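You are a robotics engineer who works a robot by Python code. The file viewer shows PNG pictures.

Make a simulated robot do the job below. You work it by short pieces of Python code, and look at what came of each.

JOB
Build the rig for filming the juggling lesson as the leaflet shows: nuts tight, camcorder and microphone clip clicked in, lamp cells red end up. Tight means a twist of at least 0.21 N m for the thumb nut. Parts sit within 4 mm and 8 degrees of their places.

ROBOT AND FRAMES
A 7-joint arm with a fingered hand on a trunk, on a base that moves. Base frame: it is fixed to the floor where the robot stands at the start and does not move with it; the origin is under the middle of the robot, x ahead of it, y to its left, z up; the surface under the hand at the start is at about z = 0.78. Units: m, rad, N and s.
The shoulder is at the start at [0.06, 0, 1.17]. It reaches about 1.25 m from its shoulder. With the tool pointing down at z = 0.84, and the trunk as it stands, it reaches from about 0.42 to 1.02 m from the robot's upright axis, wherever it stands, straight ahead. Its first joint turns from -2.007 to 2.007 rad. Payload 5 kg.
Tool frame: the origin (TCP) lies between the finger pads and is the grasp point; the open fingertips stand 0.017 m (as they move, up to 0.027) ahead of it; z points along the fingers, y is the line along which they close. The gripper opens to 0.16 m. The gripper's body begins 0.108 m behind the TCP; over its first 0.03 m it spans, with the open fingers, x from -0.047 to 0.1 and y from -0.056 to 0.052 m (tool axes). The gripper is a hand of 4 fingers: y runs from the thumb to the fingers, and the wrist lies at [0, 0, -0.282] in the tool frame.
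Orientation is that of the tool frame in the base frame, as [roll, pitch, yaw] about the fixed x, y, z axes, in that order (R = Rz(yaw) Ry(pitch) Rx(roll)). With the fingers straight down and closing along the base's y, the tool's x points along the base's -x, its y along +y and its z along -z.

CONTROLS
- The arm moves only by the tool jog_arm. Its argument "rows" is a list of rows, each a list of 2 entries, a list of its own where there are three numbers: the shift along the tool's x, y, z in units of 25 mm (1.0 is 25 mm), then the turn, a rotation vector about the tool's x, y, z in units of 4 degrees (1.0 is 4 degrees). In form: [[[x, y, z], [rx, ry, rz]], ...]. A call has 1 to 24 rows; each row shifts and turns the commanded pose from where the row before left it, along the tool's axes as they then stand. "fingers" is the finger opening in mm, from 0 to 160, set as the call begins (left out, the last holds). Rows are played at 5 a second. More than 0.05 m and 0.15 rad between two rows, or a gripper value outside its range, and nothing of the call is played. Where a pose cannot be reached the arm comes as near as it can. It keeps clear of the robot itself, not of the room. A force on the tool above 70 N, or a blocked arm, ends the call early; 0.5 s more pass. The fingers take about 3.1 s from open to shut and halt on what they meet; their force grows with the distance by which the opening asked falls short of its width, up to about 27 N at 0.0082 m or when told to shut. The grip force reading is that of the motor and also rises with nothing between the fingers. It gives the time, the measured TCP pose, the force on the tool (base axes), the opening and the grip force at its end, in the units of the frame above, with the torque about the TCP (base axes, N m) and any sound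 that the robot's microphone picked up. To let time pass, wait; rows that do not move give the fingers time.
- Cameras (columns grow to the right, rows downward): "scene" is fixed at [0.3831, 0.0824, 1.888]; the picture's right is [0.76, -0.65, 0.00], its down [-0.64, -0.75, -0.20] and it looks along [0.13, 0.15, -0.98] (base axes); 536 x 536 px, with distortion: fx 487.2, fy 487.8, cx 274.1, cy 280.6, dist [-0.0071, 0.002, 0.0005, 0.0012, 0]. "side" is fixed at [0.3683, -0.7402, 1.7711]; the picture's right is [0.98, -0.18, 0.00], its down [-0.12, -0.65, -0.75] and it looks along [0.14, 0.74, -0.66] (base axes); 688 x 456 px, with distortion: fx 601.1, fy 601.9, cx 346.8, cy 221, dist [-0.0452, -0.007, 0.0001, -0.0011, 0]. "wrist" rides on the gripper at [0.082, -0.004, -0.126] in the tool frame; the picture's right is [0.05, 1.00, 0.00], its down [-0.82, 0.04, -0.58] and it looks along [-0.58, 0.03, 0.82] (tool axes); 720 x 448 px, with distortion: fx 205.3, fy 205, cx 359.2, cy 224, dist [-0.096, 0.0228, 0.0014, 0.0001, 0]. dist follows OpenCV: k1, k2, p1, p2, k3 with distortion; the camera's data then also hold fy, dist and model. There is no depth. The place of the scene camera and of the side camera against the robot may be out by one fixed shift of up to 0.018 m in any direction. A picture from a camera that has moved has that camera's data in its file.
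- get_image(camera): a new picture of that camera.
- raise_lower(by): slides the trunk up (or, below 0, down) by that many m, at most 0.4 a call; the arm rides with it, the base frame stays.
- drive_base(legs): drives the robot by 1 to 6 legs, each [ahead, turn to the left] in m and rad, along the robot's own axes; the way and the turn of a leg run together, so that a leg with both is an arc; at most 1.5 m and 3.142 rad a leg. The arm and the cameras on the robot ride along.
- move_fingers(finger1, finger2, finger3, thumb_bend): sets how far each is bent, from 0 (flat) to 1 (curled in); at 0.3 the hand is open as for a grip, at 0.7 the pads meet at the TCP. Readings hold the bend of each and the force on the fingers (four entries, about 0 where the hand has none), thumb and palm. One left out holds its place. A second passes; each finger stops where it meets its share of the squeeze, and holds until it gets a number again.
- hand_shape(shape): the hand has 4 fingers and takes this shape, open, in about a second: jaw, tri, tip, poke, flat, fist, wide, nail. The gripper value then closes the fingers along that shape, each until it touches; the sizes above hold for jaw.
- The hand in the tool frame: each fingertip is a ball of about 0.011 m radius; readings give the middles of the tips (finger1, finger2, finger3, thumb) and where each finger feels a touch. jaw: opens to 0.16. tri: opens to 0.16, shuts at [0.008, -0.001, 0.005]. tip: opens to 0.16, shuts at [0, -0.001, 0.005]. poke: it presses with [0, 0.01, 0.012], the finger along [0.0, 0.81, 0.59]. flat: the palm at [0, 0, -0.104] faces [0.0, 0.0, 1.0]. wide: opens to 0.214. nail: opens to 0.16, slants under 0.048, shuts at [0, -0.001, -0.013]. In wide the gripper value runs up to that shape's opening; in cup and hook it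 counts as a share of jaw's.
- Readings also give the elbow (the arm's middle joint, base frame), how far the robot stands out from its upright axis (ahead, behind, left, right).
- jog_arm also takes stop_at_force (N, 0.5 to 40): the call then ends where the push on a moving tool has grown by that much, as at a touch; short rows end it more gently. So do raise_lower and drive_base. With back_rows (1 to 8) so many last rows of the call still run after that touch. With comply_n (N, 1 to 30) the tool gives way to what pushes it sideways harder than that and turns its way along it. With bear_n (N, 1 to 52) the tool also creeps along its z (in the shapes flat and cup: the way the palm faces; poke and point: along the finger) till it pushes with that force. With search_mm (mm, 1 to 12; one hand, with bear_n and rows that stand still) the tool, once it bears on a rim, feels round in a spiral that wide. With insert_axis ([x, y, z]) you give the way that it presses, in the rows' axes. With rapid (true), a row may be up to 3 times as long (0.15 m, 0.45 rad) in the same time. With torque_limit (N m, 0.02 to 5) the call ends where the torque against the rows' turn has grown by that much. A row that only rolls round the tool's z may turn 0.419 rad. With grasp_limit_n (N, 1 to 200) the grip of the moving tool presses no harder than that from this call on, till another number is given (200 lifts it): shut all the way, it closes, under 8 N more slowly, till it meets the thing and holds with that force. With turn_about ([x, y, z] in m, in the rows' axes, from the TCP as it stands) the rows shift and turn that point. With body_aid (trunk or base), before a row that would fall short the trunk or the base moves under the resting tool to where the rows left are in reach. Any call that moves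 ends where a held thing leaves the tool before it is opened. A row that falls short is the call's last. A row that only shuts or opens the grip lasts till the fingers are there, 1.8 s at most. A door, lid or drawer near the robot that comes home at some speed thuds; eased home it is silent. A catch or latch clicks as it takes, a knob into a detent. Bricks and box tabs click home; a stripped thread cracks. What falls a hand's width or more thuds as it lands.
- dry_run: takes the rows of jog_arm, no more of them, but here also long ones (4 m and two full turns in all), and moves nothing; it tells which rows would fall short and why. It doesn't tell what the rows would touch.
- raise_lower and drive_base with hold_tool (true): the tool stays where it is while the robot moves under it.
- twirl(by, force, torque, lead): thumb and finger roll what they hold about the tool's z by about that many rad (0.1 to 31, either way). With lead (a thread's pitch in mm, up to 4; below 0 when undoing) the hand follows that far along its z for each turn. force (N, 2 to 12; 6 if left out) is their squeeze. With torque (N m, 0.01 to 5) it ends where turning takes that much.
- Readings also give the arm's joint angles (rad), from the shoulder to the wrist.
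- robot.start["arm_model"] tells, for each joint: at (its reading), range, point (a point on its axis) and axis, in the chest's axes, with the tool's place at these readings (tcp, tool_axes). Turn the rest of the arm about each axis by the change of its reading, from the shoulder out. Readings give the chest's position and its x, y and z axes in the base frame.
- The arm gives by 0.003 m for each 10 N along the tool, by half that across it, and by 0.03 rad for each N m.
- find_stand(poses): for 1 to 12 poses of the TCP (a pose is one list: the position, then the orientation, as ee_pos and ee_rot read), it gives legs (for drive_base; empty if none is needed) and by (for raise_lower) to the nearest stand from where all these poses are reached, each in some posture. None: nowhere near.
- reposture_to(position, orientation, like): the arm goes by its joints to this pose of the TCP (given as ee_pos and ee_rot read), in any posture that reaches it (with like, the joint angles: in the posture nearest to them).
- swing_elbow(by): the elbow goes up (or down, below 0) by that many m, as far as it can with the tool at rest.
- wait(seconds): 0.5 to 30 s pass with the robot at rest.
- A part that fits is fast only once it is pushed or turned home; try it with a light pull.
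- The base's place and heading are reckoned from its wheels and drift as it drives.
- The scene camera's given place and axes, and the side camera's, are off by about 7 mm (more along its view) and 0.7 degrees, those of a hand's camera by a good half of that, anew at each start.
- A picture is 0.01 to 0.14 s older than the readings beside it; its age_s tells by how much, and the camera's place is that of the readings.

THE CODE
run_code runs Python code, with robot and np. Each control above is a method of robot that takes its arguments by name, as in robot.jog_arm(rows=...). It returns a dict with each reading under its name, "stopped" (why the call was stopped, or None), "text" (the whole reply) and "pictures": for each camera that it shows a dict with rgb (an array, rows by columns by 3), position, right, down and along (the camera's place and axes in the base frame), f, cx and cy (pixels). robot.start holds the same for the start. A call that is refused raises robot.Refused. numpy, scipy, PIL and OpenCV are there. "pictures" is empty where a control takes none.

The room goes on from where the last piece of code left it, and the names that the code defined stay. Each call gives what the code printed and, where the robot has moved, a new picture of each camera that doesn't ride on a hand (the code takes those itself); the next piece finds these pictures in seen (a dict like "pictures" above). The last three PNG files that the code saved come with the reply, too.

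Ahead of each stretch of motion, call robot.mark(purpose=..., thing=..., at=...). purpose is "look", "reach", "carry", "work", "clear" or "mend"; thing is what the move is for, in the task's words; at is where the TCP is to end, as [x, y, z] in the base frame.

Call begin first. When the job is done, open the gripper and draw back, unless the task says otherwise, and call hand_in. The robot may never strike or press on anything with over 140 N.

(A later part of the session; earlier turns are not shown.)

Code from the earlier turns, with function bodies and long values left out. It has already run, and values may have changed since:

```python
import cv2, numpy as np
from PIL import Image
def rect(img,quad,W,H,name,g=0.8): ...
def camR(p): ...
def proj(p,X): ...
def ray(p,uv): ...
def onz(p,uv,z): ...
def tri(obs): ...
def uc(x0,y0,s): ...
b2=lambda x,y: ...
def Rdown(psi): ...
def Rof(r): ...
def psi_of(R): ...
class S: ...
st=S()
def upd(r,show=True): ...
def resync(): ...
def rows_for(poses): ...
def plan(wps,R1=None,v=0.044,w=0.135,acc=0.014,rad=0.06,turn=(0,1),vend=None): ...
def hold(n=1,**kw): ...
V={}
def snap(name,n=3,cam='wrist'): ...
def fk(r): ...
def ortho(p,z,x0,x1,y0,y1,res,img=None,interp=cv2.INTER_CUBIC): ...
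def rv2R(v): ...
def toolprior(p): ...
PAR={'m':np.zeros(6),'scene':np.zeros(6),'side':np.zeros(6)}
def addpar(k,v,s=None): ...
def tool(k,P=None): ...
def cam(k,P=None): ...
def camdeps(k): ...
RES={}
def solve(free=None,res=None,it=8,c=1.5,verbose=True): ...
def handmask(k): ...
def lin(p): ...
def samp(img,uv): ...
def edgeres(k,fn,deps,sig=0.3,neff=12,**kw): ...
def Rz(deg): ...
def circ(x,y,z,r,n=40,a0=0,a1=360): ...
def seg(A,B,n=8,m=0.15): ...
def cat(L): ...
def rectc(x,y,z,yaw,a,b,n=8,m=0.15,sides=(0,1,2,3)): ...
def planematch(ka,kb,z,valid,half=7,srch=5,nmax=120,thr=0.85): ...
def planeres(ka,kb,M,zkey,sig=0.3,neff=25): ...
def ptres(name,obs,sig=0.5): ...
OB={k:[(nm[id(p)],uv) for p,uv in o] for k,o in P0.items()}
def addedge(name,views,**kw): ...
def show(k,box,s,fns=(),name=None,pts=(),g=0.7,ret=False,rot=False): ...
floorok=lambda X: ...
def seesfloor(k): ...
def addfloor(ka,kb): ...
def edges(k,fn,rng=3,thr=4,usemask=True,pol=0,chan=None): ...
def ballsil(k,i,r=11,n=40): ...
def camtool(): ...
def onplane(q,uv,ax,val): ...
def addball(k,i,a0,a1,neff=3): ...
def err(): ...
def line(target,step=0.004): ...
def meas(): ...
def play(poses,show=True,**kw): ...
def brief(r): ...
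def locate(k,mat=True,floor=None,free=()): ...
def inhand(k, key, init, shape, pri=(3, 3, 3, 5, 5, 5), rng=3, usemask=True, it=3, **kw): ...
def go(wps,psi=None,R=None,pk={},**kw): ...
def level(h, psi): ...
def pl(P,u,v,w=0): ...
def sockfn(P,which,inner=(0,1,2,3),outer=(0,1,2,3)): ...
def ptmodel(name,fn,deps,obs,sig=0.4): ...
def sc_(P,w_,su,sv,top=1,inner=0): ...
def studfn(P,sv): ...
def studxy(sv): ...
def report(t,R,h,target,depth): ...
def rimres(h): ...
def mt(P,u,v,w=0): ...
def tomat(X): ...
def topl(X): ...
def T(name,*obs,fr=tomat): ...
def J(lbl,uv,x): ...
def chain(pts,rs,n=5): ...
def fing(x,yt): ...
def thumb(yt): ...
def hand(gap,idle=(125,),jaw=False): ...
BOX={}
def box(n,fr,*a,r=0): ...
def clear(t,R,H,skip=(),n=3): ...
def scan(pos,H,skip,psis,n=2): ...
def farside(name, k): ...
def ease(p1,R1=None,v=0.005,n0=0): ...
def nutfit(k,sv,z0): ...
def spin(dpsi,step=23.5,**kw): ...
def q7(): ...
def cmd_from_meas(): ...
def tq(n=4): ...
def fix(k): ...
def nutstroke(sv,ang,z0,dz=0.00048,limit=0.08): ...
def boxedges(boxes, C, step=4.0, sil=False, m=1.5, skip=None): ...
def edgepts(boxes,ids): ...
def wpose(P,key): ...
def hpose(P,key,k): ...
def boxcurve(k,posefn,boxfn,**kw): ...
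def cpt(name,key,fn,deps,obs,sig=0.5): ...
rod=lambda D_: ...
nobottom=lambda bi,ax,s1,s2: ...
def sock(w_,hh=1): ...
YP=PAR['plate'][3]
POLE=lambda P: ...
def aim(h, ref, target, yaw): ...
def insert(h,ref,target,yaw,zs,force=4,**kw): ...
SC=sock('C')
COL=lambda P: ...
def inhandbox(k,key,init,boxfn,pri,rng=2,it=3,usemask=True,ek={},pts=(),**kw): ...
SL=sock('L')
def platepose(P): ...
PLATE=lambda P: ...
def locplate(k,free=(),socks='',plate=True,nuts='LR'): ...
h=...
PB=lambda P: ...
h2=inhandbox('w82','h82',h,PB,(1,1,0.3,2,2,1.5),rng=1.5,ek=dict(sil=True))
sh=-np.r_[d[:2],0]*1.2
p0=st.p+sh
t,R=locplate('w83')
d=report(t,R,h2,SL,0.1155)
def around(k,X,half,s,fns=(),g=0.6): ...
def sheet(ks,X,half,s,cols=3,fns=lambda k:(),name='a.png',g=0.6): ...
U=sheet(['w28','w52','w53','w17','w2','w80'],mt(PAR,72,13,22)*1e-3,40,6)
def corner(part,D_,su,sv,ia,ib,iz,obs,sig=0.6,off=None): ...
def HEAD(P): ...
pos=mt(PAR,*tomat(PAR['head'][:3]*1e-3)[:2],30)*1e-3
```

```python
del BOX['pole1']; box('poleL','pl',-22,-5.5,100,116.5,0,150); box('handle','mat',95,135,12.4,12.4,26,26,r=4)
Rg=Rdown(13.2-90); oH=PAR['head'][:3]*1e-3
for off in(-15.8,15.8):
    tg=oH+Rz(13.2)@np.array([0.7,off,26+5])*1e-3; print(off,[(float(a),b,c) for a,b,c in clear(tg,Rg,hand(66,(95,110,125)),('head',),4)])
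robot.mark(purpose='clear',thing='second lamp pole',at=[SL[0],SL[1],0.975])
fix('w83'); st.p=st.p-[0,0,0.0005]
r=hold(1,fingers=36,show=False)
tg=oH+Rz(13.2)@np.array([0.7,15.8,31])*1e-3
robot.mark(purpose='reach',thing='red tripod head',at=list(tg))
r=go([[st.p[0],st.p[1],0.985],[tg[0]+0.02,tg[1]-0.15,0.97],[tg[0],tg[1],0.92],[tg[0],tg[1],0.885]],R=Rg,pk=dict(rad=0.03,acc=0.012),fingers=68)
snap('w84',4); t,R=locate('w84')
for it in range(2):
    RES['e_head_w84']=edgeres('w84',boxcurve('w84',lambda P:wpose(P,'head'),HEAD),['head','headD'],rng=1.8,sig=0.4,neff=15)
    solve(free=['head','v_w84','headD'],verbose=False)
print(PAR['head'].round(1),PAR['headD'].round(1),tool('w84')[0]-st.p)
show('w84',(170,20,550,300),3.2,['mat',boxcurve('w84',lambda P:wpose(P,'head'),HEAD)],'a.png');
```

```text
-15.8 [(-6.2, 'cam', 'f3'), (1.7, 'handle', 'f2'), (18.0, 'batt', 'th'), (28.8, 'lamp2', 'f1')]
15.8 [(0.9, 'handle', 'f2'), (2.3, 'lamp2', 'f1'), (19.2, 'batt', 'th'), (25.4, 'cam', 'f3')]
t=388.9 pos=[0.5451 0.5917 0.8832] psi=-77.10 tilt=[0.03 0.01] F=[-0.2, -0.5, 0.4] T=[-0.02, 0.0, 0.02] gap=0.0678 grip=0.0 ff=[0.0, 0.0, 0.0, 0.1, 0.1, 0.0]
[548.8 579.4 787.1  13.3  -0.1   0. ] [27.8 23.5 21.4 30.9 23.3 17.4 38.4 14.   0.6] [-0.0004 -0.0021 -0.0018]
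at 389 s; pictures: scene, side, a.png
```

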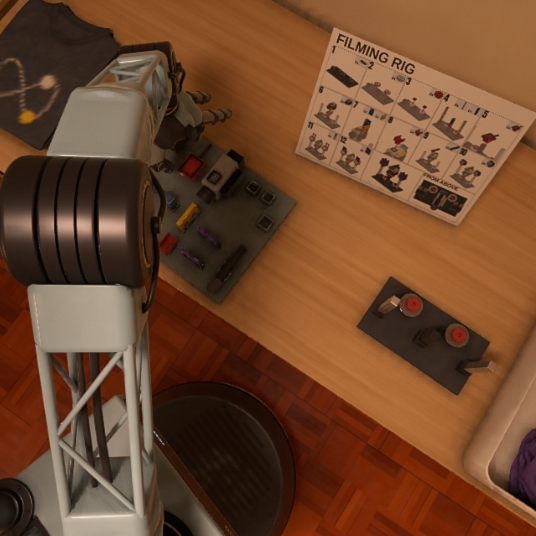

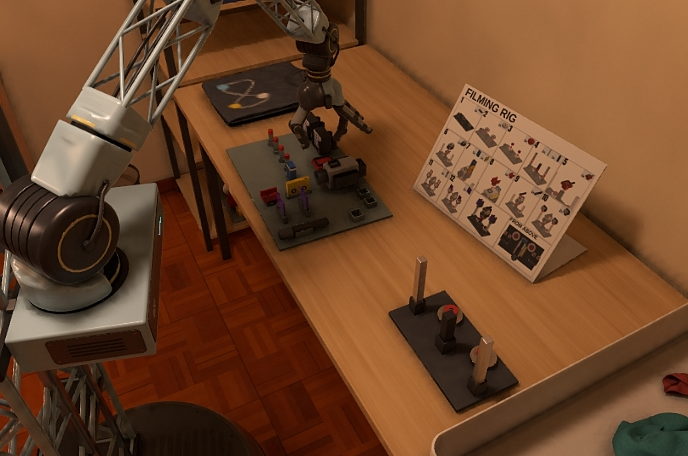

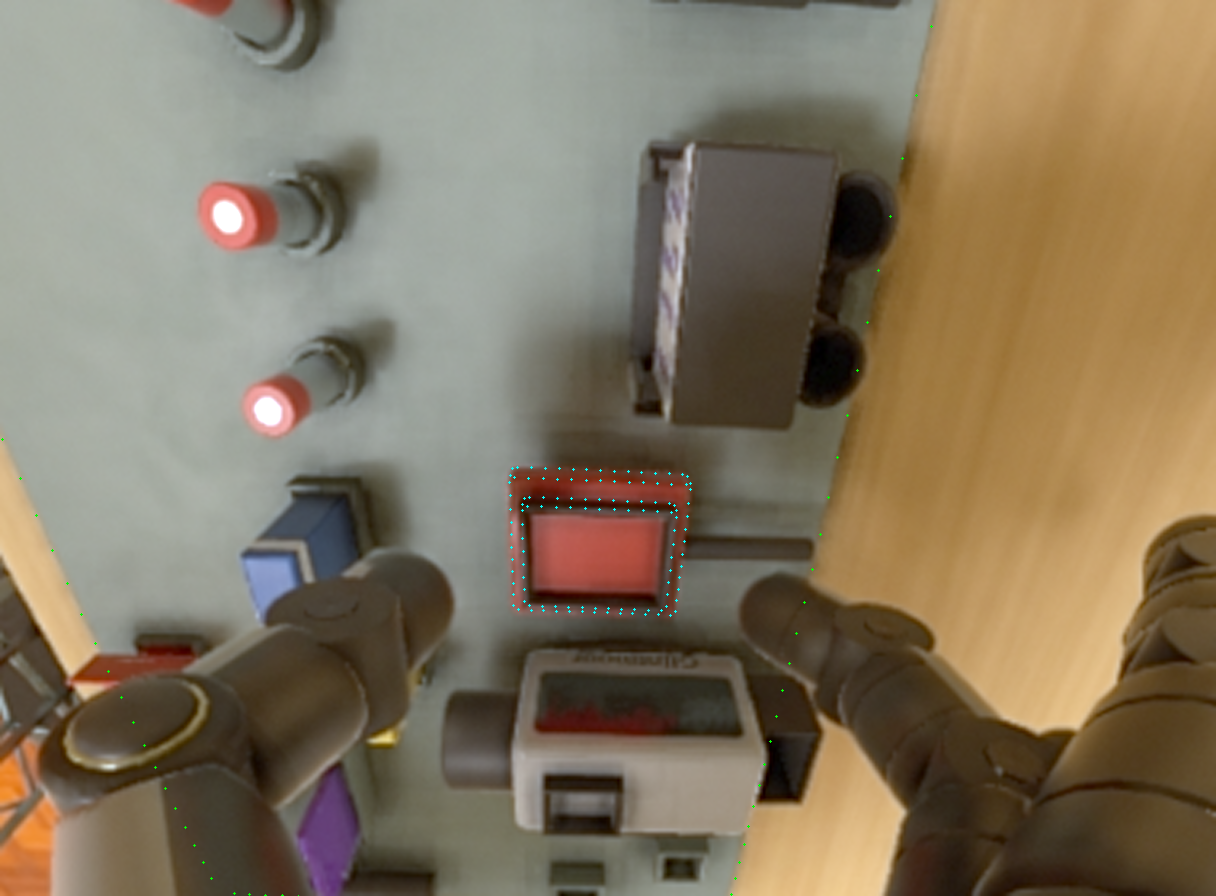

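```python
fix('w84'); oH=PAR['head'][:3]*1e-3; Rg=Rdown(PAR['head'][3]-90)
tg=oH+Rz(PAR['head'][3])@np.array([0.7,15.6,31])*1e-3
r=play(ease(np.r_[tg[:2],0.86],Rg,0.008,2),show=False)
r=play(ease(tg,Rg,0.005),stop_at_force=2.5)
snap('w85',2); t,R=locate('w85'); print((R.T@(oH+[0,0,0.026]-t)*1e3).round(1))
show('w85',(270,150,450,280),4,[boxcurve('w85',lambda P:wpose(P,'head'),HEAD)],'a.png');
```

```text
t=392.1 pos=[0.5467 0.5973 0.8189] psi=-76.70 tilt=[-0.03 -0.01] F=[-0.1, 0.0, 0.1] T=[0.0, 0.03, 0.0] gap=0.0678 grip=0.0 ff=[0.0, 0.0, 0.1, 0.0, 0.0, 0.0]
[-17.3  -2.4   6.1]
at 392 s; pictures: scene, side, a.png
```

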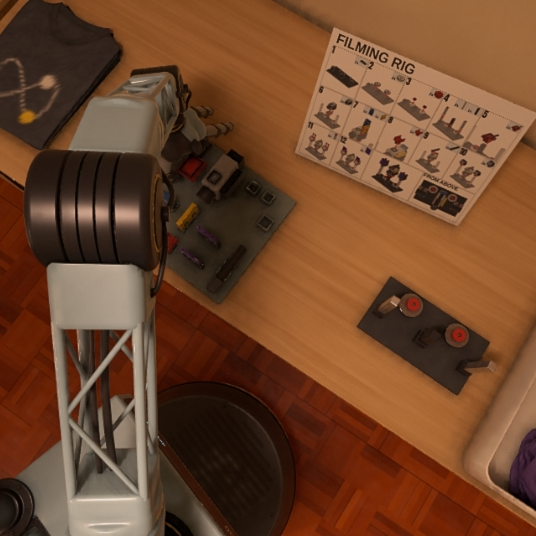

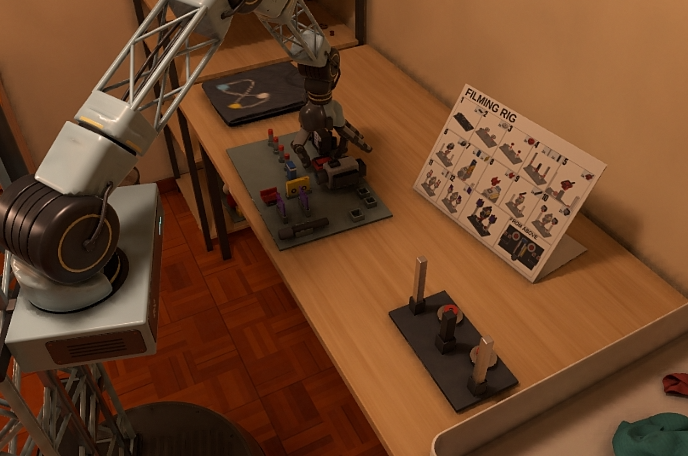

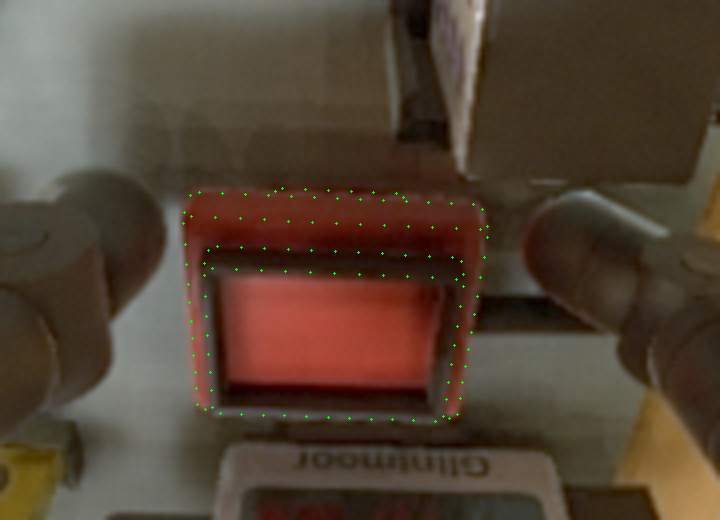

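```python
fix('w85')
r=play([(st.p+st.R@[-0.0016,-0.0016,0.001],st.R)],show=False,fingers=61)
r=hold(1,fingers=0,grasp_limit_n=22); print(r['fingertips'])
robot.mark(purpose='carry',thing='red tripod head',at=[SC[0]-0.004,SC[1]+0.015,0.90])
p0=st.p.copy()
r=play([(p0+[0,0,z],st.R) for z in(0.003,0.009,0.018,0.030)])
snap('w86',3)
def HEADh(P):  # part frame turned so that x = -tool x (= -v), y = +u
    return [(-b[3],-b[2],b[0],b[1],b[4]-26,b[5]-26) for b in HEAD(P)]
h=inhandbox('w86','h86',[-15.7,-0.7,5,0,0,0],HEADh,(2,2,1,3,3,3),rng=2.5)
show('w86',(270,150,450,280),4,['h86'],'a.png');
```

```text
t=394.2 pos=[0.546  0.5942 0.8185] psi=-76.70 tilt=[-0.03 -0.01] F=[-0.6, -0.7, 1.3] T=[0.02, 0.02, 0.03] gap=0.0506 grip=22.3 ff=[0.1, 20.2, 0.0, 0.1, 20.2, 0.0] || mean force: [-0.1, 0.24, 0.18] | touch: [-, [0.0003, 0.0277, 0.0065], -, [-0.0009, -0.0284, 0.004]]
[[0.0301, 0.112, -0.0049], [-0.0001, 0.0352, 0.0068], [-0.0291, 0.1101, -0.0035], [-0.0003, -0.0372, 0.0036]]
t=395.7 pos=[0.5471 0.596  0.847 ] psi=-76.70 tilt=[0.02 0.06] F=[-0.3, -0.1, -0.3] T=[0.02, -0.02, 0.0] gap=0.0506 grip=21.7 ff=[0.1, 20.2, 0.1, 0.0, 20.1, 0.1] || touch: [-, [-0.0005, 0.0273, 0.0062], -, [-0.0009, -0.0281, 0.004]]
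h86 [-13.8   -0.69   2.34   1.29   1.55   0.77] [0.29 0.13 0.39 0.68 0.41 0.52] n 75 med 1.64
at 396 s; pictures: scene, side, a.png
```

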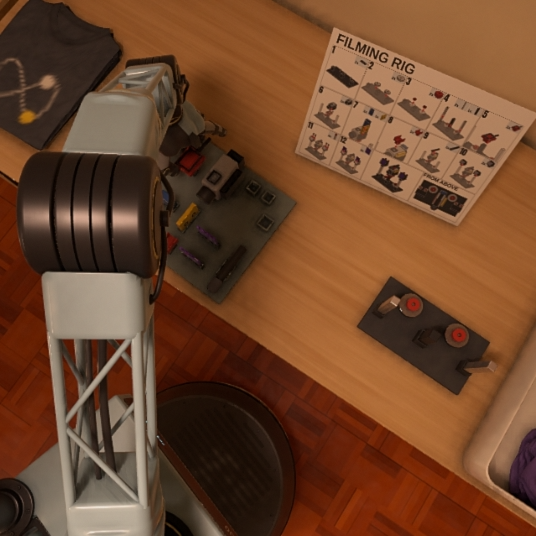

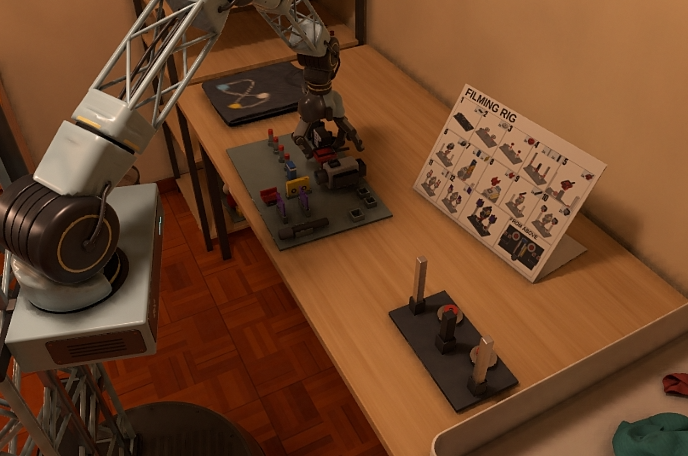

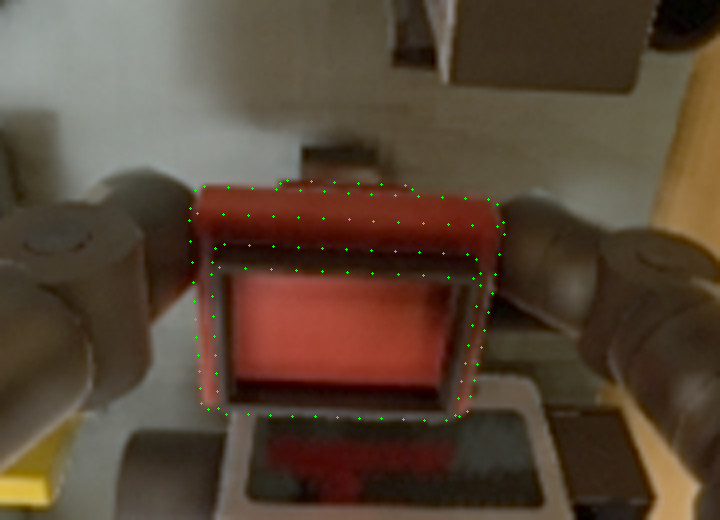

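```python
h=np.array([-15.8,-0.7,5.2,0.8,0.5,0.5])
CT=SC.copy(); CT[2]=PAR['plate'][2]*1e-3+0.100
pa,Ra=aim(h,[0,0,-26],CT+[0,0,0.014],YP-90); print(pa)
r=go([[st.p[0],st.p[1],0.95],[0.63,0.2,1.0],[pa[0]-0.003,pa[1]+0.01,1.0],pa],R=Ra,pk=dict(rad=0.04,acc=0.010,v=0.04))
snap('w87',4); t,R=locplate('w87')
h=inhandbox('w87','h87',h,HEADh,(2,2,0.3,2,2,2),rng=2); d=report(t,R,h,CT,0.026)
addpar('colP',[*SC[:2]*1e3,PAR['plate'][2],YP,0,0],[0.4,0.4,0.3,1,0.7,0.7])
COLW=lambda P:[(-9.9,9.9,-9.9,9.9,36,100)]
show('w87',(250,70,470,290),4.5,['h87','plate',boxcurve('w87',lambda P:wpose(P,'colP'),COLW),'sockC_'],'a.png',g=0.55);
```

```text
[ 0.6839 -0.0385  0.9351]
t=400.7 pos=[ 0.6842 -0.0375  0.9339] psi=-74.73 tilt=[ 1.01 -0.73] F=[0.1, -0.1, -1.0] T=[0.0, -0.02, 0.01] gap=0.0506 grip=22.4 ff=[0.0, 20.0, 0.0, 0.0, 20.0, 0.0] || touch: [-, [0.0008, 0.0286, 0.0059], -, [0.0004, -0.0277, 0.0044]]
h87 [-15.26  -0.53   4.85   1.48   3.27   3.1 ] [0.21 0.25 0.26 0.92 0.34 0.7 ] n 66 med 1.9
tip-target mm [-0.1  2.3 13. ] tilt [ 1.3 -2.2] yaw -77.8 tcp-cmd [ 0.5  0.8 -1.5]
at 401 s; pictures: scene, side, a.png
```

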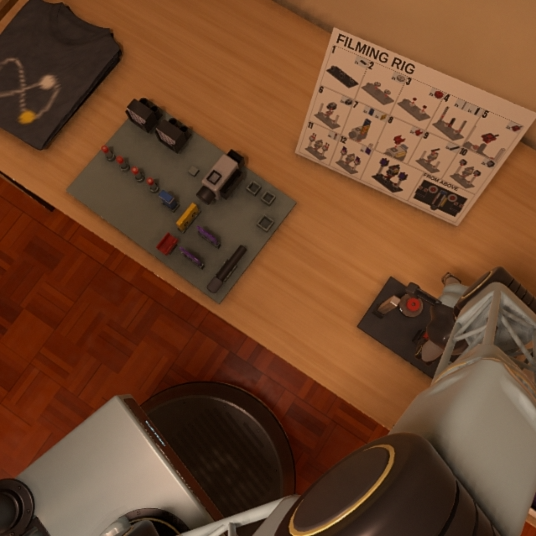

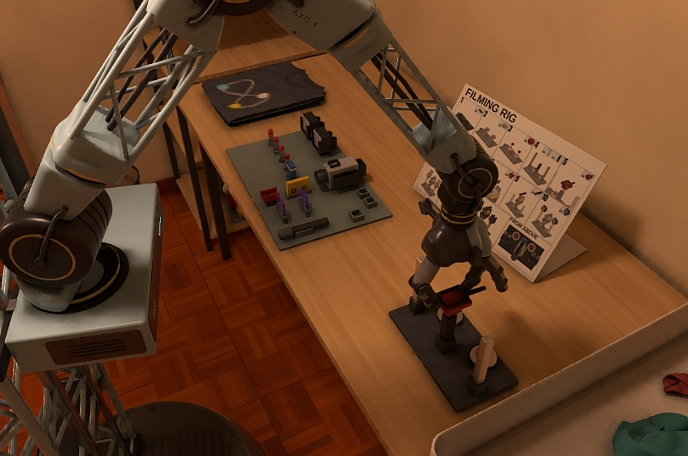

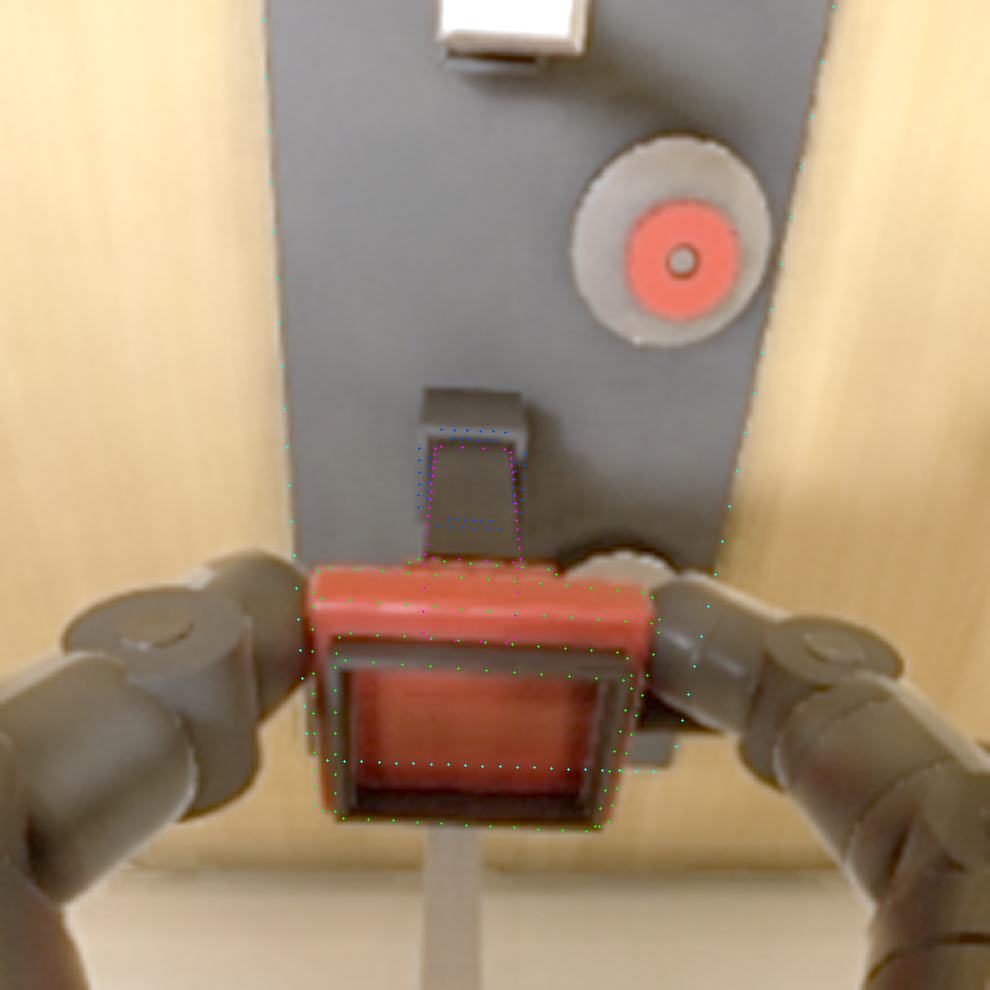

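```python
u=uc(250,70,4.5)
ptmodel('nutLtop',lambda P:pl(P,P['stud'][0],P['stud'][1],P['stud'][2]),['plate','stud'],[('w87',u(682,261))],0.3)
t,R=locplate('w87')
sk=lambda bi,ax,s1,s2: (bi==1 and not(ax==1 and s1==1 and s2==1)) or (bi==0 and ax==1 and s2==1)
def hfit(k,init): return inhandbox(k,'h'+k[1:],init,HEADh,(2,2,0.3,1,3,3),rng=2,ek=dict(sil=True,skip=sk),usemask=False)
h85=hfit('w85',[-17.3,-2.4,6.1,0,0,0]); h86=hfit('w86',[-15.7,-0.7,5.2,0.5,0,0]); h=hfit('w87',[-15.7,-0.7,5.2,0.5,0,0]); d=report(t,R,h,CT,0.026)
A=show('w85',(300,180,410,270),6,['h85']); B=show('w87',(300,180,410,270),6,['h87']); Image.fromarray(np.hstack([A,B])).save('a.png')
```

```text
h85 [-15.86  -2.61   6.12  -0.01   1.45   0.09] [0.18 0.08 0.21 0.54 0.71 0.28] n 53 med 0.85
h86 [-15.42  -0.42   4.63   0.49  -4.96   1.14] [0.18 0.07 0.21 0.65 1.15 0.3 ] n 50 med 1.14
h87 [-15.39  -0.62   5.18   0.33  -4.13   0.79] [0.17 0.11 0.21 0.63 0.99 0.37] n 46 med 0.64
tip-target mm [ 1.2 -1.  12.8] tilt [-1.6  4.7] yaw -75.6 tcp-cmd [ 0.6  0.8 -1.4]
at 401 s; pictures: a.png
```

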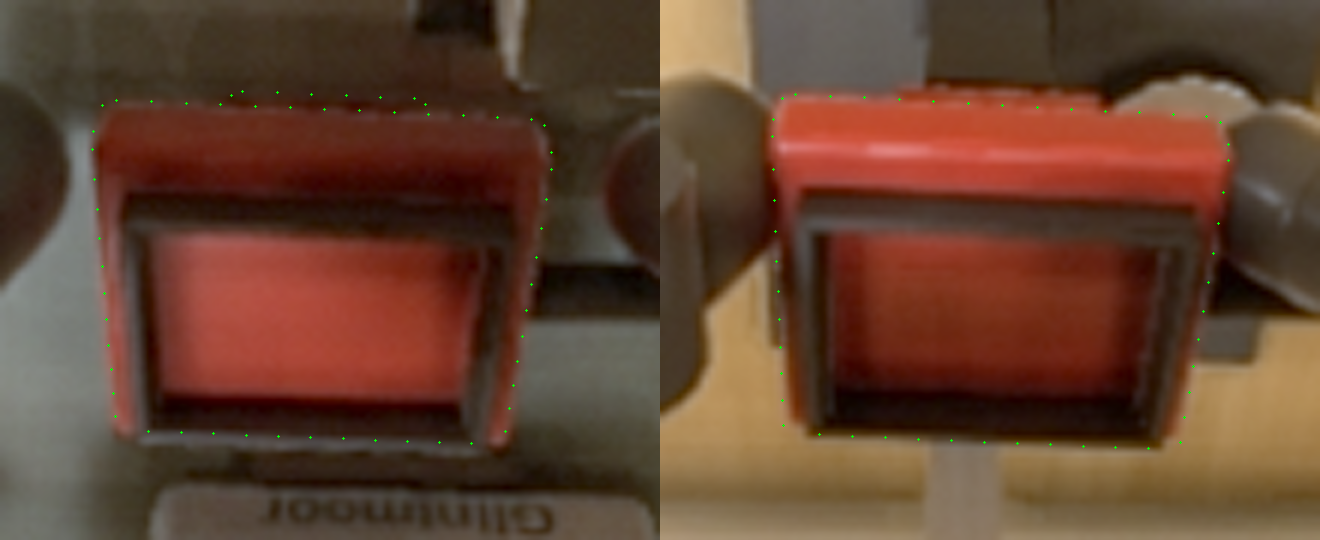

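```python
h=np.array([-15.7,-0.6,5.1,0.4,0.3,0.8]); d=report(t,R,h,CT,0.026)
fix('w87')
r,pp=insert(h,[0,0,-26],CT,YP-90,[7,4,2,0,-2,-4,-7,-11,-15,-18,-20,-22,-24],force=3)
snap('w88',2); t,R=locplate('w88'); d=report(t,R,h,CT,0.026)
A=show('w87',(290,150,420,270),5); B=show('w88',(290,150,420,270),5); Image.fromarray(np.hstack([A,B])).save('a.png')
```

```text
tip-target mm [ 0.8  0.7 12.8] tilt [-0.4  0.4] yaw -75.5 tcp-cmd [ 0.6  0.8 -1.4]
t=403.7 pos=[ 0.6828 -0.0403  0.9012] psi=-74.17 tilt=[ 0.59 -0.49] F=[-0.2, 0.7, 2.1] T=[0.01, -0.01, 0.03] gap=0.0506 grip=22.0 ff=[0.0, 20.2, 0.1, 0.0, 20.1, 0.1] || touch: [-, [-0.0002, 0.0278, 0.0068], -, [-0.0002, -0.0285, 0.0038]]
depth mm 24.0
tip-target mm [ -0.4  -0.8 -20.3] tilt [-0.1  0.1] yaw -75.0 tcp-cmd [-0.5 -0.7  3.6]
at 404 s; pictures: scene, side, a.png
```

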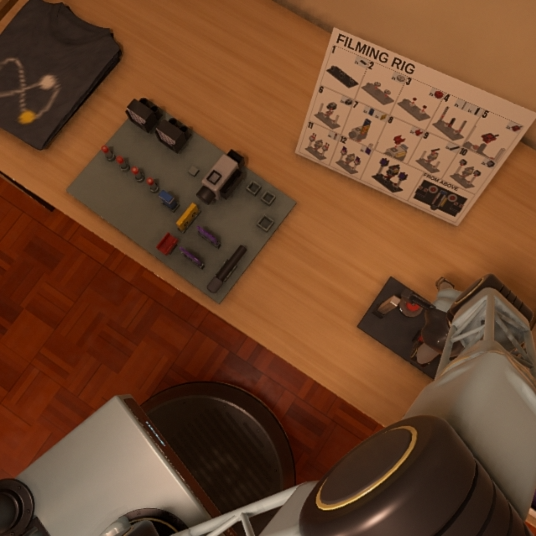

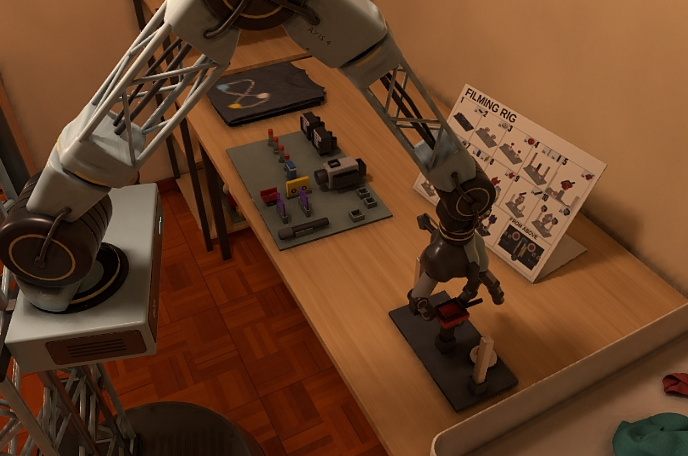

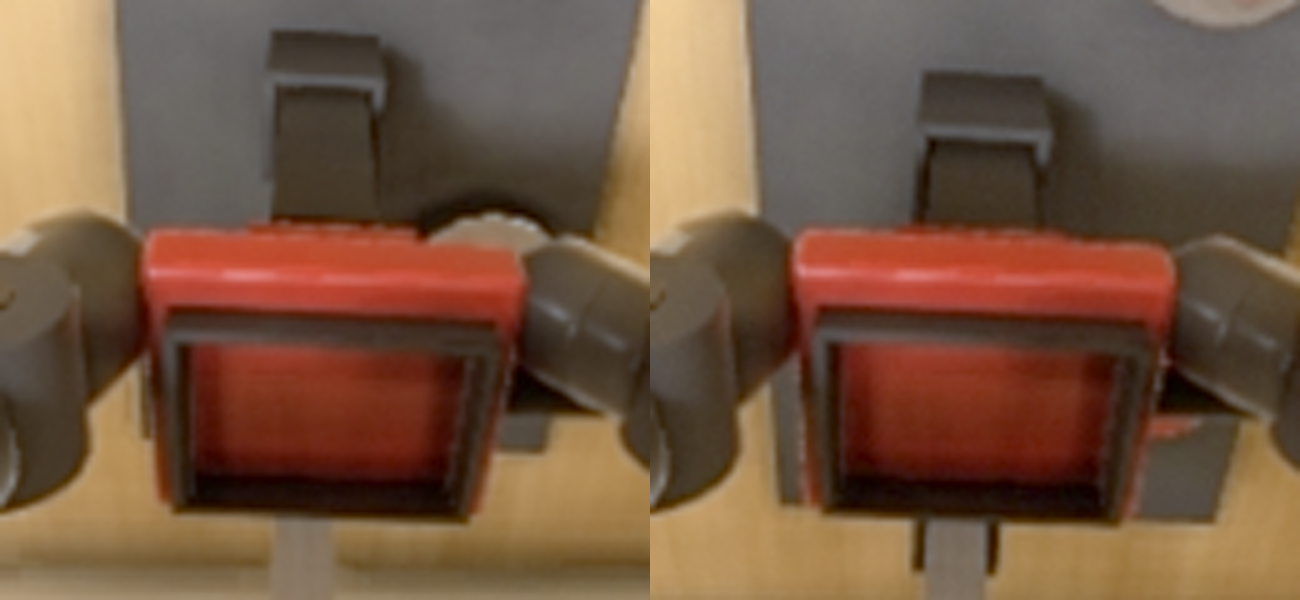

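```python
robot.mark(purpose='clear',thing='red tripod head',at=[0.683,-0.04,0.98])
fix('w88'); st.p=st.p-[0,0,0.001]
r=hold(1,fingers=70)
snap('w89',3); locplate('w89')
addpar('headP',[*SC[:2]*1e3,869.5,YP,0,0],[1,1,1.5,2,0.5,0.5])
for it in range(2):
    rs={'a':edgeres('w89',boxcurve('w89',lambda P:wpose(P,'headP'),HEAD),['headP'],rng=1.8,sig=0.4,neff=15)}; solve(free=['headP'],res=rs,verbose=False)
print(PAR['headP'].round(1),SC)
U=sheet(['w73','w80','w84','w77','w2','w1'],mt(PAR,80,-63,50)*1e-3,75,3.4)
```

```text
t=405.4 pos=[ 0.6838 -0.0407  0.9005] psi=-74.17 tilt=[ 0.59 -0.49] F=[0.2, -0.1, -1.0] T=[-0.01, -0.04, -0.01] gap=0.0709 grip=0.0 ff=[0.0, 0.1, 0.1, 0.0, 0.0, 0.0] || mean force: [0.1, -0.02, 0.94]
[687.4 -53.9 870.6  16.3  -0.1  -0. ] [ 0.6875 -0.0539  0.8247]
at 405 s; pictures: scene, side, a.png
```

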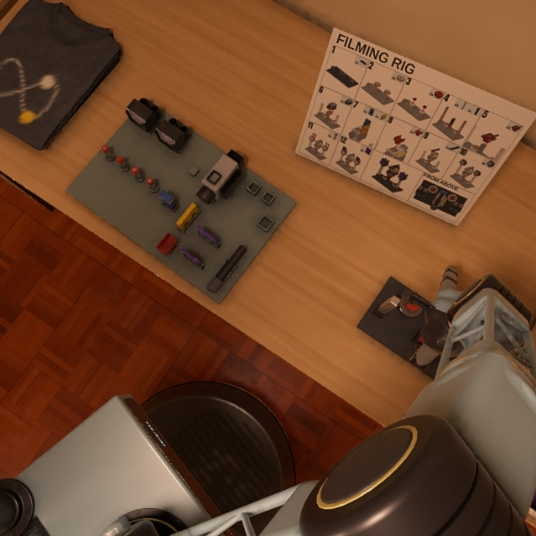

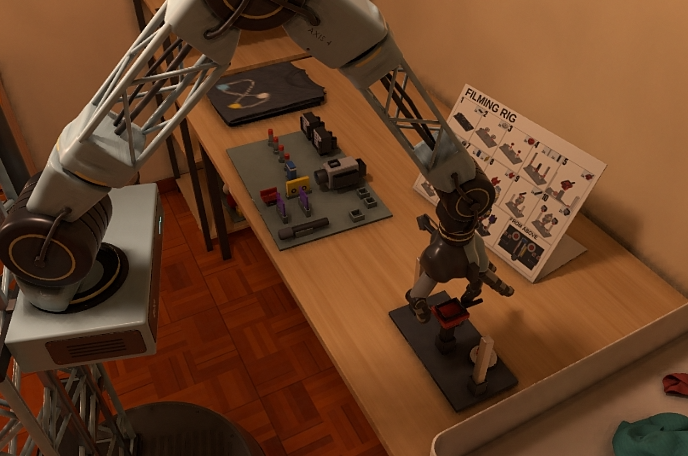

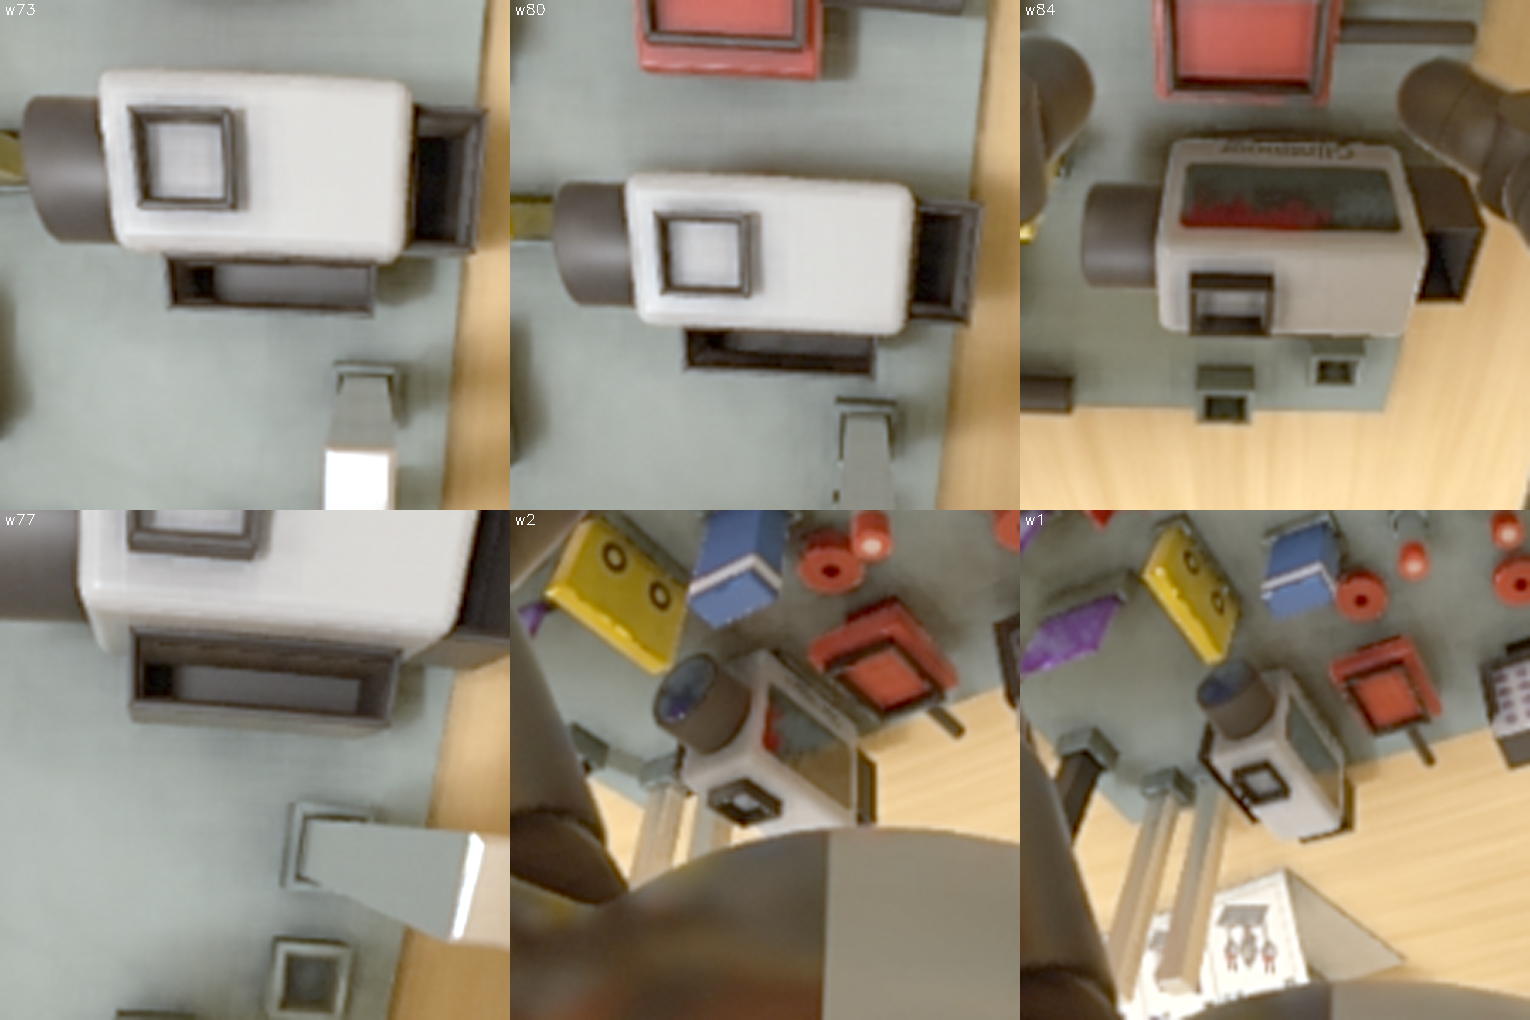

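```python
addpar('camc',[*mt(PAR,81,-61,0),13.7,0,0],[10,10,0.3,3,.2,.2])
# 0 a,1 b,2 z0,3 z1 | 4 shoe u,5 shoe a,6 shoe b,7 shoe top | 8 cp u,9 cp a,10 cp outer v,11 cp top | 12 bp back,13 bp b,14 bp top,15 bp bottom
addpar('camD',[42,22,10,69,-17,13,12,75,2,33,38,55,62,19,55,15])
def pk(name,key,D_,fn,obs,sig=0.6): cpt(name,key,lambda P:fn(P[D_]),[D_],[(k,U[k](*xy)) for k,xy in obs.items()],sig)
for nm_,su,sv,obs in(('FL',-1,1,{'w73':(127,105),'w80':(654,211),'w84':(1188,288)}),('BL',1,1,{'w73':(235,108),'w80':(752,213),'w84':(1274,289)}),('BR',1,-1,{'w73':(237,208),'w80':(750,296),'w84':(1271,336),'w77':(254,555)}),('FR',-1,-1,{'w73':(137,207),'w80':(660,294),'w84':(1192,334),'w77':(128,548)})):
    pk('shoe'+nm_,'camc','camD',lambda D,su=su,sv=sv:[D[4]+su*D[5],sv*D[6],D[7]],obs)
for nm_,su,sv,obs in(('FL',-1,1,{'w73':(97,69),'w80':(623,171),'w84':(1155,237)}),('BL',1,1,{'w73':(412,80),'w80':(913,183),'w84':(1426,245)}),('BR',1,-1,{'w73':(404,262),'w80':(906,336),'w84':(1406,338)}),('FR',-1,-1,{'w73':(116,249),'w80':(637,322),'w84':(1160,330)})):
    pk('body'+nm_,'camc','camD',lambda D,su=su,sv=sv:[su*D[0],sv*D[1],D[3]-1.5],obs,1)
pk('bbF','camc','camD',lambda D:[-D[0],D[1],D[2]+1],{'w84':(1170,140),'w2':(765,645),'w1':(1287,668)},1); pk('bbB','camc','camD',lambda D:[D[0],D[1],D[2]+1],{'w84':(1398,144)},1)
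pk('cpFR','camc','camD',lambda D:[D[8]-D[9],-D[10],D[11]],{'w73':(169,308),'w80':(684,369),'w77':(132,703)}); pk('cpBR','camc','camD',lambda D:[D[8]+D[9],-D[10],D[11]],{'w73':(372,315),'w80':(874,378),'w77':(392,722)})
pk('bpBL','camc','camD',lambda D:[D[12],D[13],D[14]],{'w73':(488,110),'w80':(981,203),'w84':(1484,229)}); pk('bpBR','camc','camD',lambda D:[D[12],-D[13],D[14]],{'w73':(475,252),'w80':(968,323),'w84':(1464,301)}); pk('bpb','camc','camD',lambda D:[D[12],D[13],D[15]],{'w84':(1462,171)})
cpt('shoeC','camc',lambda P:[P['camD'][4],0,P['camD'][7]-2],['camD'],OB['shoe'],1)
solve(free=['camc','camD'])
print(PAR['camc'].round(1),tomat(PAR['camc'][:3]*1e-3).round(1)); print(PAR['camD'].round(1)); print(solve.sd['camD'].round(1))
o,Q=wpose(PAR,'camc'); loc=lambda X:((X-o)@Q*1e3).round(1)
print('cp inner-side corners',loc(onz(cam('w77'),U['w77'](132,631),o[2]+PAR['camD'][11]*1e-3)),loc(onz(cam('w77'),U['w77'](402,649),o[2]+PAR['camD'][11]*1e-3)))
def CAMC(P):
    D=P['camD']; return [(-D[0],D[0],-D[1],D[1],D[2],D[3]),(D[4]-D[5],D[4]+D[5],-D[6],D[6],D[3],D[7]),(D[8]-D[9],D[8]+D[9],-D[10],-D[1],D[15],D[11]),(D[0],D[12],-D[13],D[13],D[15],D[14]),(-D[0]-21,-D[0],-13,13,28,55)]
nolens=lambda bi,ax,s1,s2:bi==4
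U3=sheet(['w73','w84','sd0'],mt(PAR,80,-63,50)*1e-3,75,3.4,fns=lambda k:[boxcurve(k,lambda P:wpose(P,'camc'),CAMC,skip=nolens)])
```

```text
rms(sig) 0.74 96
[582.1 511.2 786.9  13.9   0.   -0. ] [ 82.4 -61.6   0. ]
[ 42.4  21.1  11.   67.6 -18.3  13.4  11.2  76.3   1.7  32.6  37.1  55.2  64.7  17.7  54.2  22.9]
[0.3 0.3 1.2 0.8 0.3 0.2 0.2 0.5 0.4 0.3 0.3 1.6 0.4 0.3 0.8 1.3]
cp inner-side corners [-31.  -23.   55.2] [ 34.3 -22.3  55.2]
at 405 s; pictures: a.png
```

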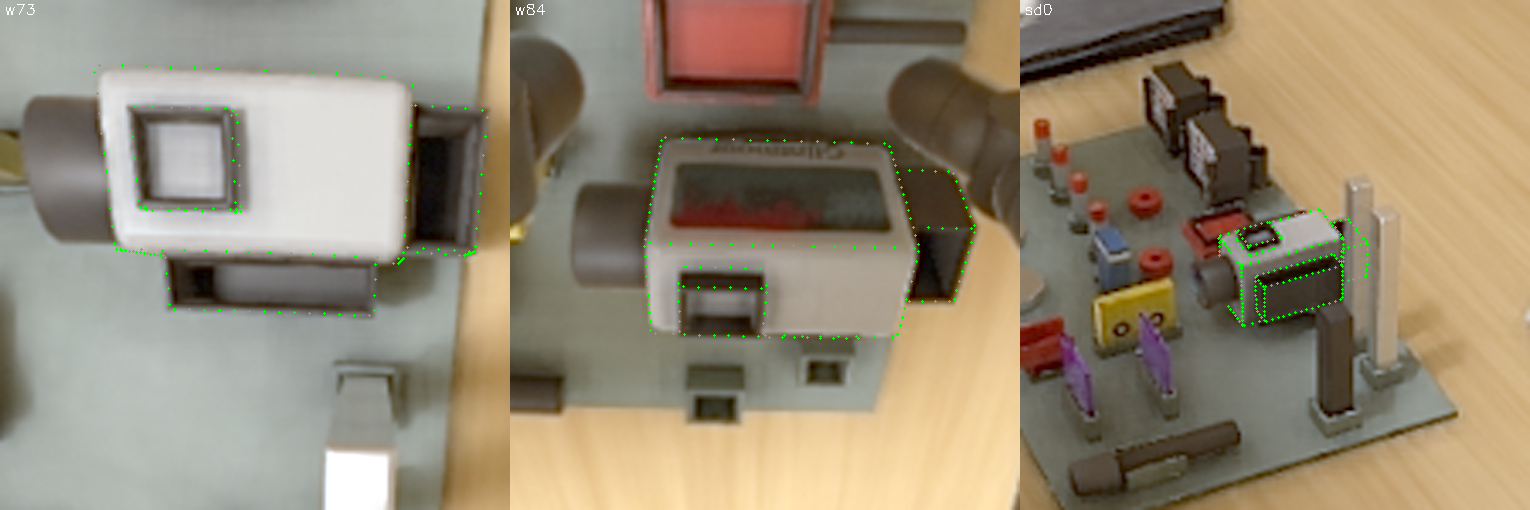

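```python
del BOX['head'],BOX['handle']; box('headP','pl',-42,14,-24,24,80,119); box('handleP','pl',14,58,0,0,106,106,r=4)
oC,QC=wpose(PAR,'camc'); Rg=Rdown(PAR['camc'][3]); tg=oC+QC@np.array([0,-7.4,49])*1e-3
print([(float(a),b,c) for a,b,c in clear(tg,Rg,hand(70,jaw=True),('cam','lens'),4)])
robot.mark(purpose='reach',thing='camcorder',at=list(tg))
fix('w89')
r=go([[st.p[0],st.p[1],0.985],[0.655,0.12,0.99],[tg[0],tg[1]-0.03,0.95],[tg[0],tg[1],0.915]],R=Rg,pk=dict(rad=0.03,acc=0.012,turn=(0.17,0.9)))
r=upd(robot.hand_shape(shape='jaw'))
snap('w90',4); t,R=locate('w90')
for it in range(2):
    RES['e_camc_w90']=edgeres('w90',boxcurve('w90',lambda P:wpose(P,'camc'),CAMC,skip=nolens,sil=True),['camc','camD'],rng=1.8,sig=0.5,neff=15)
    solve(free=['camc','v_w90'],verbose=False)
print(PAR['camc'].round(1),tool('w90')[0]-st.p)
show('w90',(170,20,550,320),3.2,['mat',boxcurve('w90',lambda P:wpose(P,'camc'),CAMC,skip=nolens)],'a.png');
```

```text
[(50.8, 'cass', 'f1'), (53.1, 'cassh', 'f1'), (60.7, 'lamp2', 'f3'), (62.2, 'lamp2f', 'f2')]
t=409.7 pos=[0.5846 0.5033 0.9177] psi=13.78 tilt=[ 0.08 -0.07] F=[-0.3, -0.8, -0.1] T=[0.0, 0.01, 0.0] gap=0.0709 grip=0.1 ff=[0.0, 0.0, 0.0, 0.0, 0.0, 0.1]
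t=410.6 pos=[0.5847 0.503  0.9177] psi=13.78 tilt=[ 0.08 -0.07] F=[0.3, -0.7, -1.4] T=[-0.01, 0.0, 0.01] gap=0.1594 grip=0.0 ff=[0.0, 0.0, 0.0, 0.0, 0.1, 0.0]
[582.1 511.2 786.9  13.9  -0.    0. ] [ 0.0001 -0.002   0.0035]
at 411 s; pictures: scene, side, a.png
```

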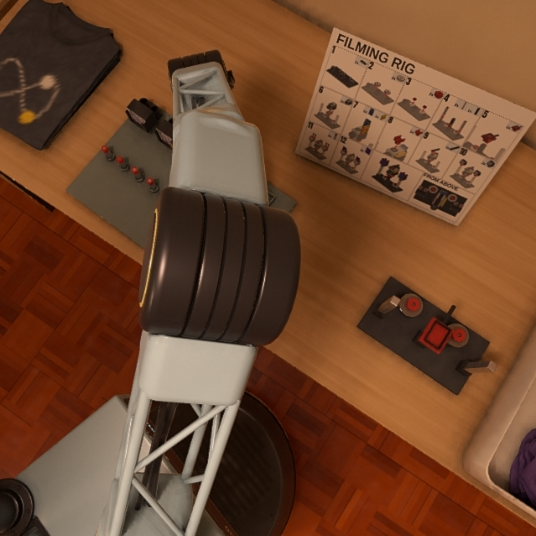

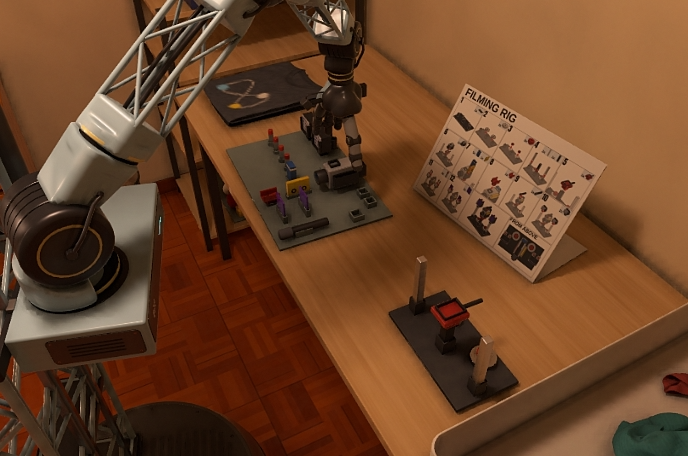

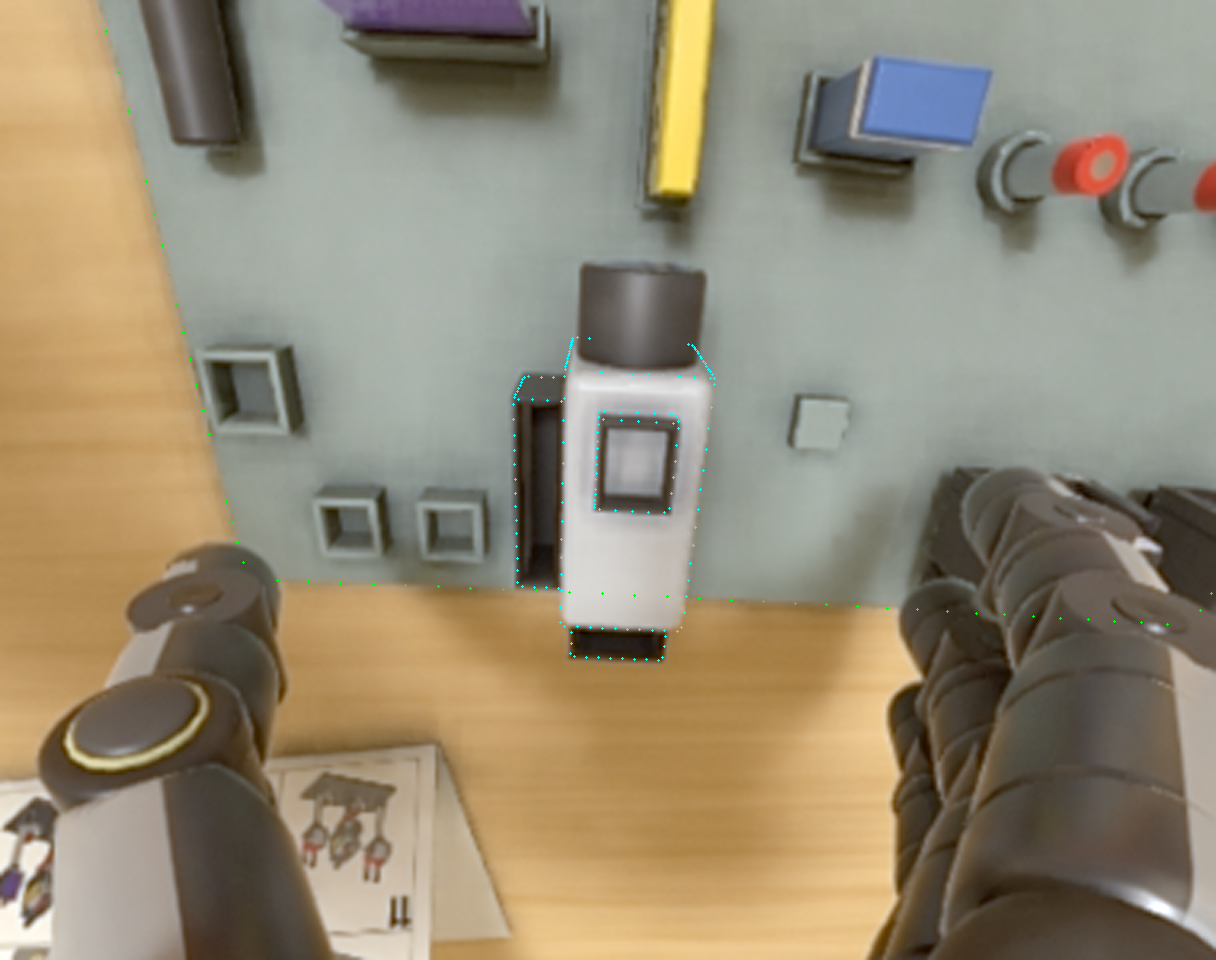

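```python
import inspect
print(BOX.keys())
cC=lambda P: boxcurve('w90',lambda P:wpose(P,'camc'),CAMC)(P)
show('w90',(0,0,720,448),2,name='a.png')
snap('sc90',3,'scene'); snap('sd90',3,'side')
show('sc90',(0,0,536,536),2,name='b.png'); show('sd90',(0,0,688,456),2,name='c.png')
```

```text
dict_keys(['cell1', 'ch1', 'cell2', 'ch2', 'cell3', 'ch3', 'cell4', 'ch4', 'batt', 'batth', 'lamp2', 'lamp1', 'cass', 'cassh', 'cam', 'lens', 'clip', 'filtA', 'filtB', 'mic', 'sockC', 'sockL', 'sockR', 'lamp2f', 'lamp1f', 'bin', 'nutL', 'nutR', 'poleR', 'colC', 'poleL', 'headP', 'handleP'])
at 411 s; pictures: a.png, b.png, c.png
```

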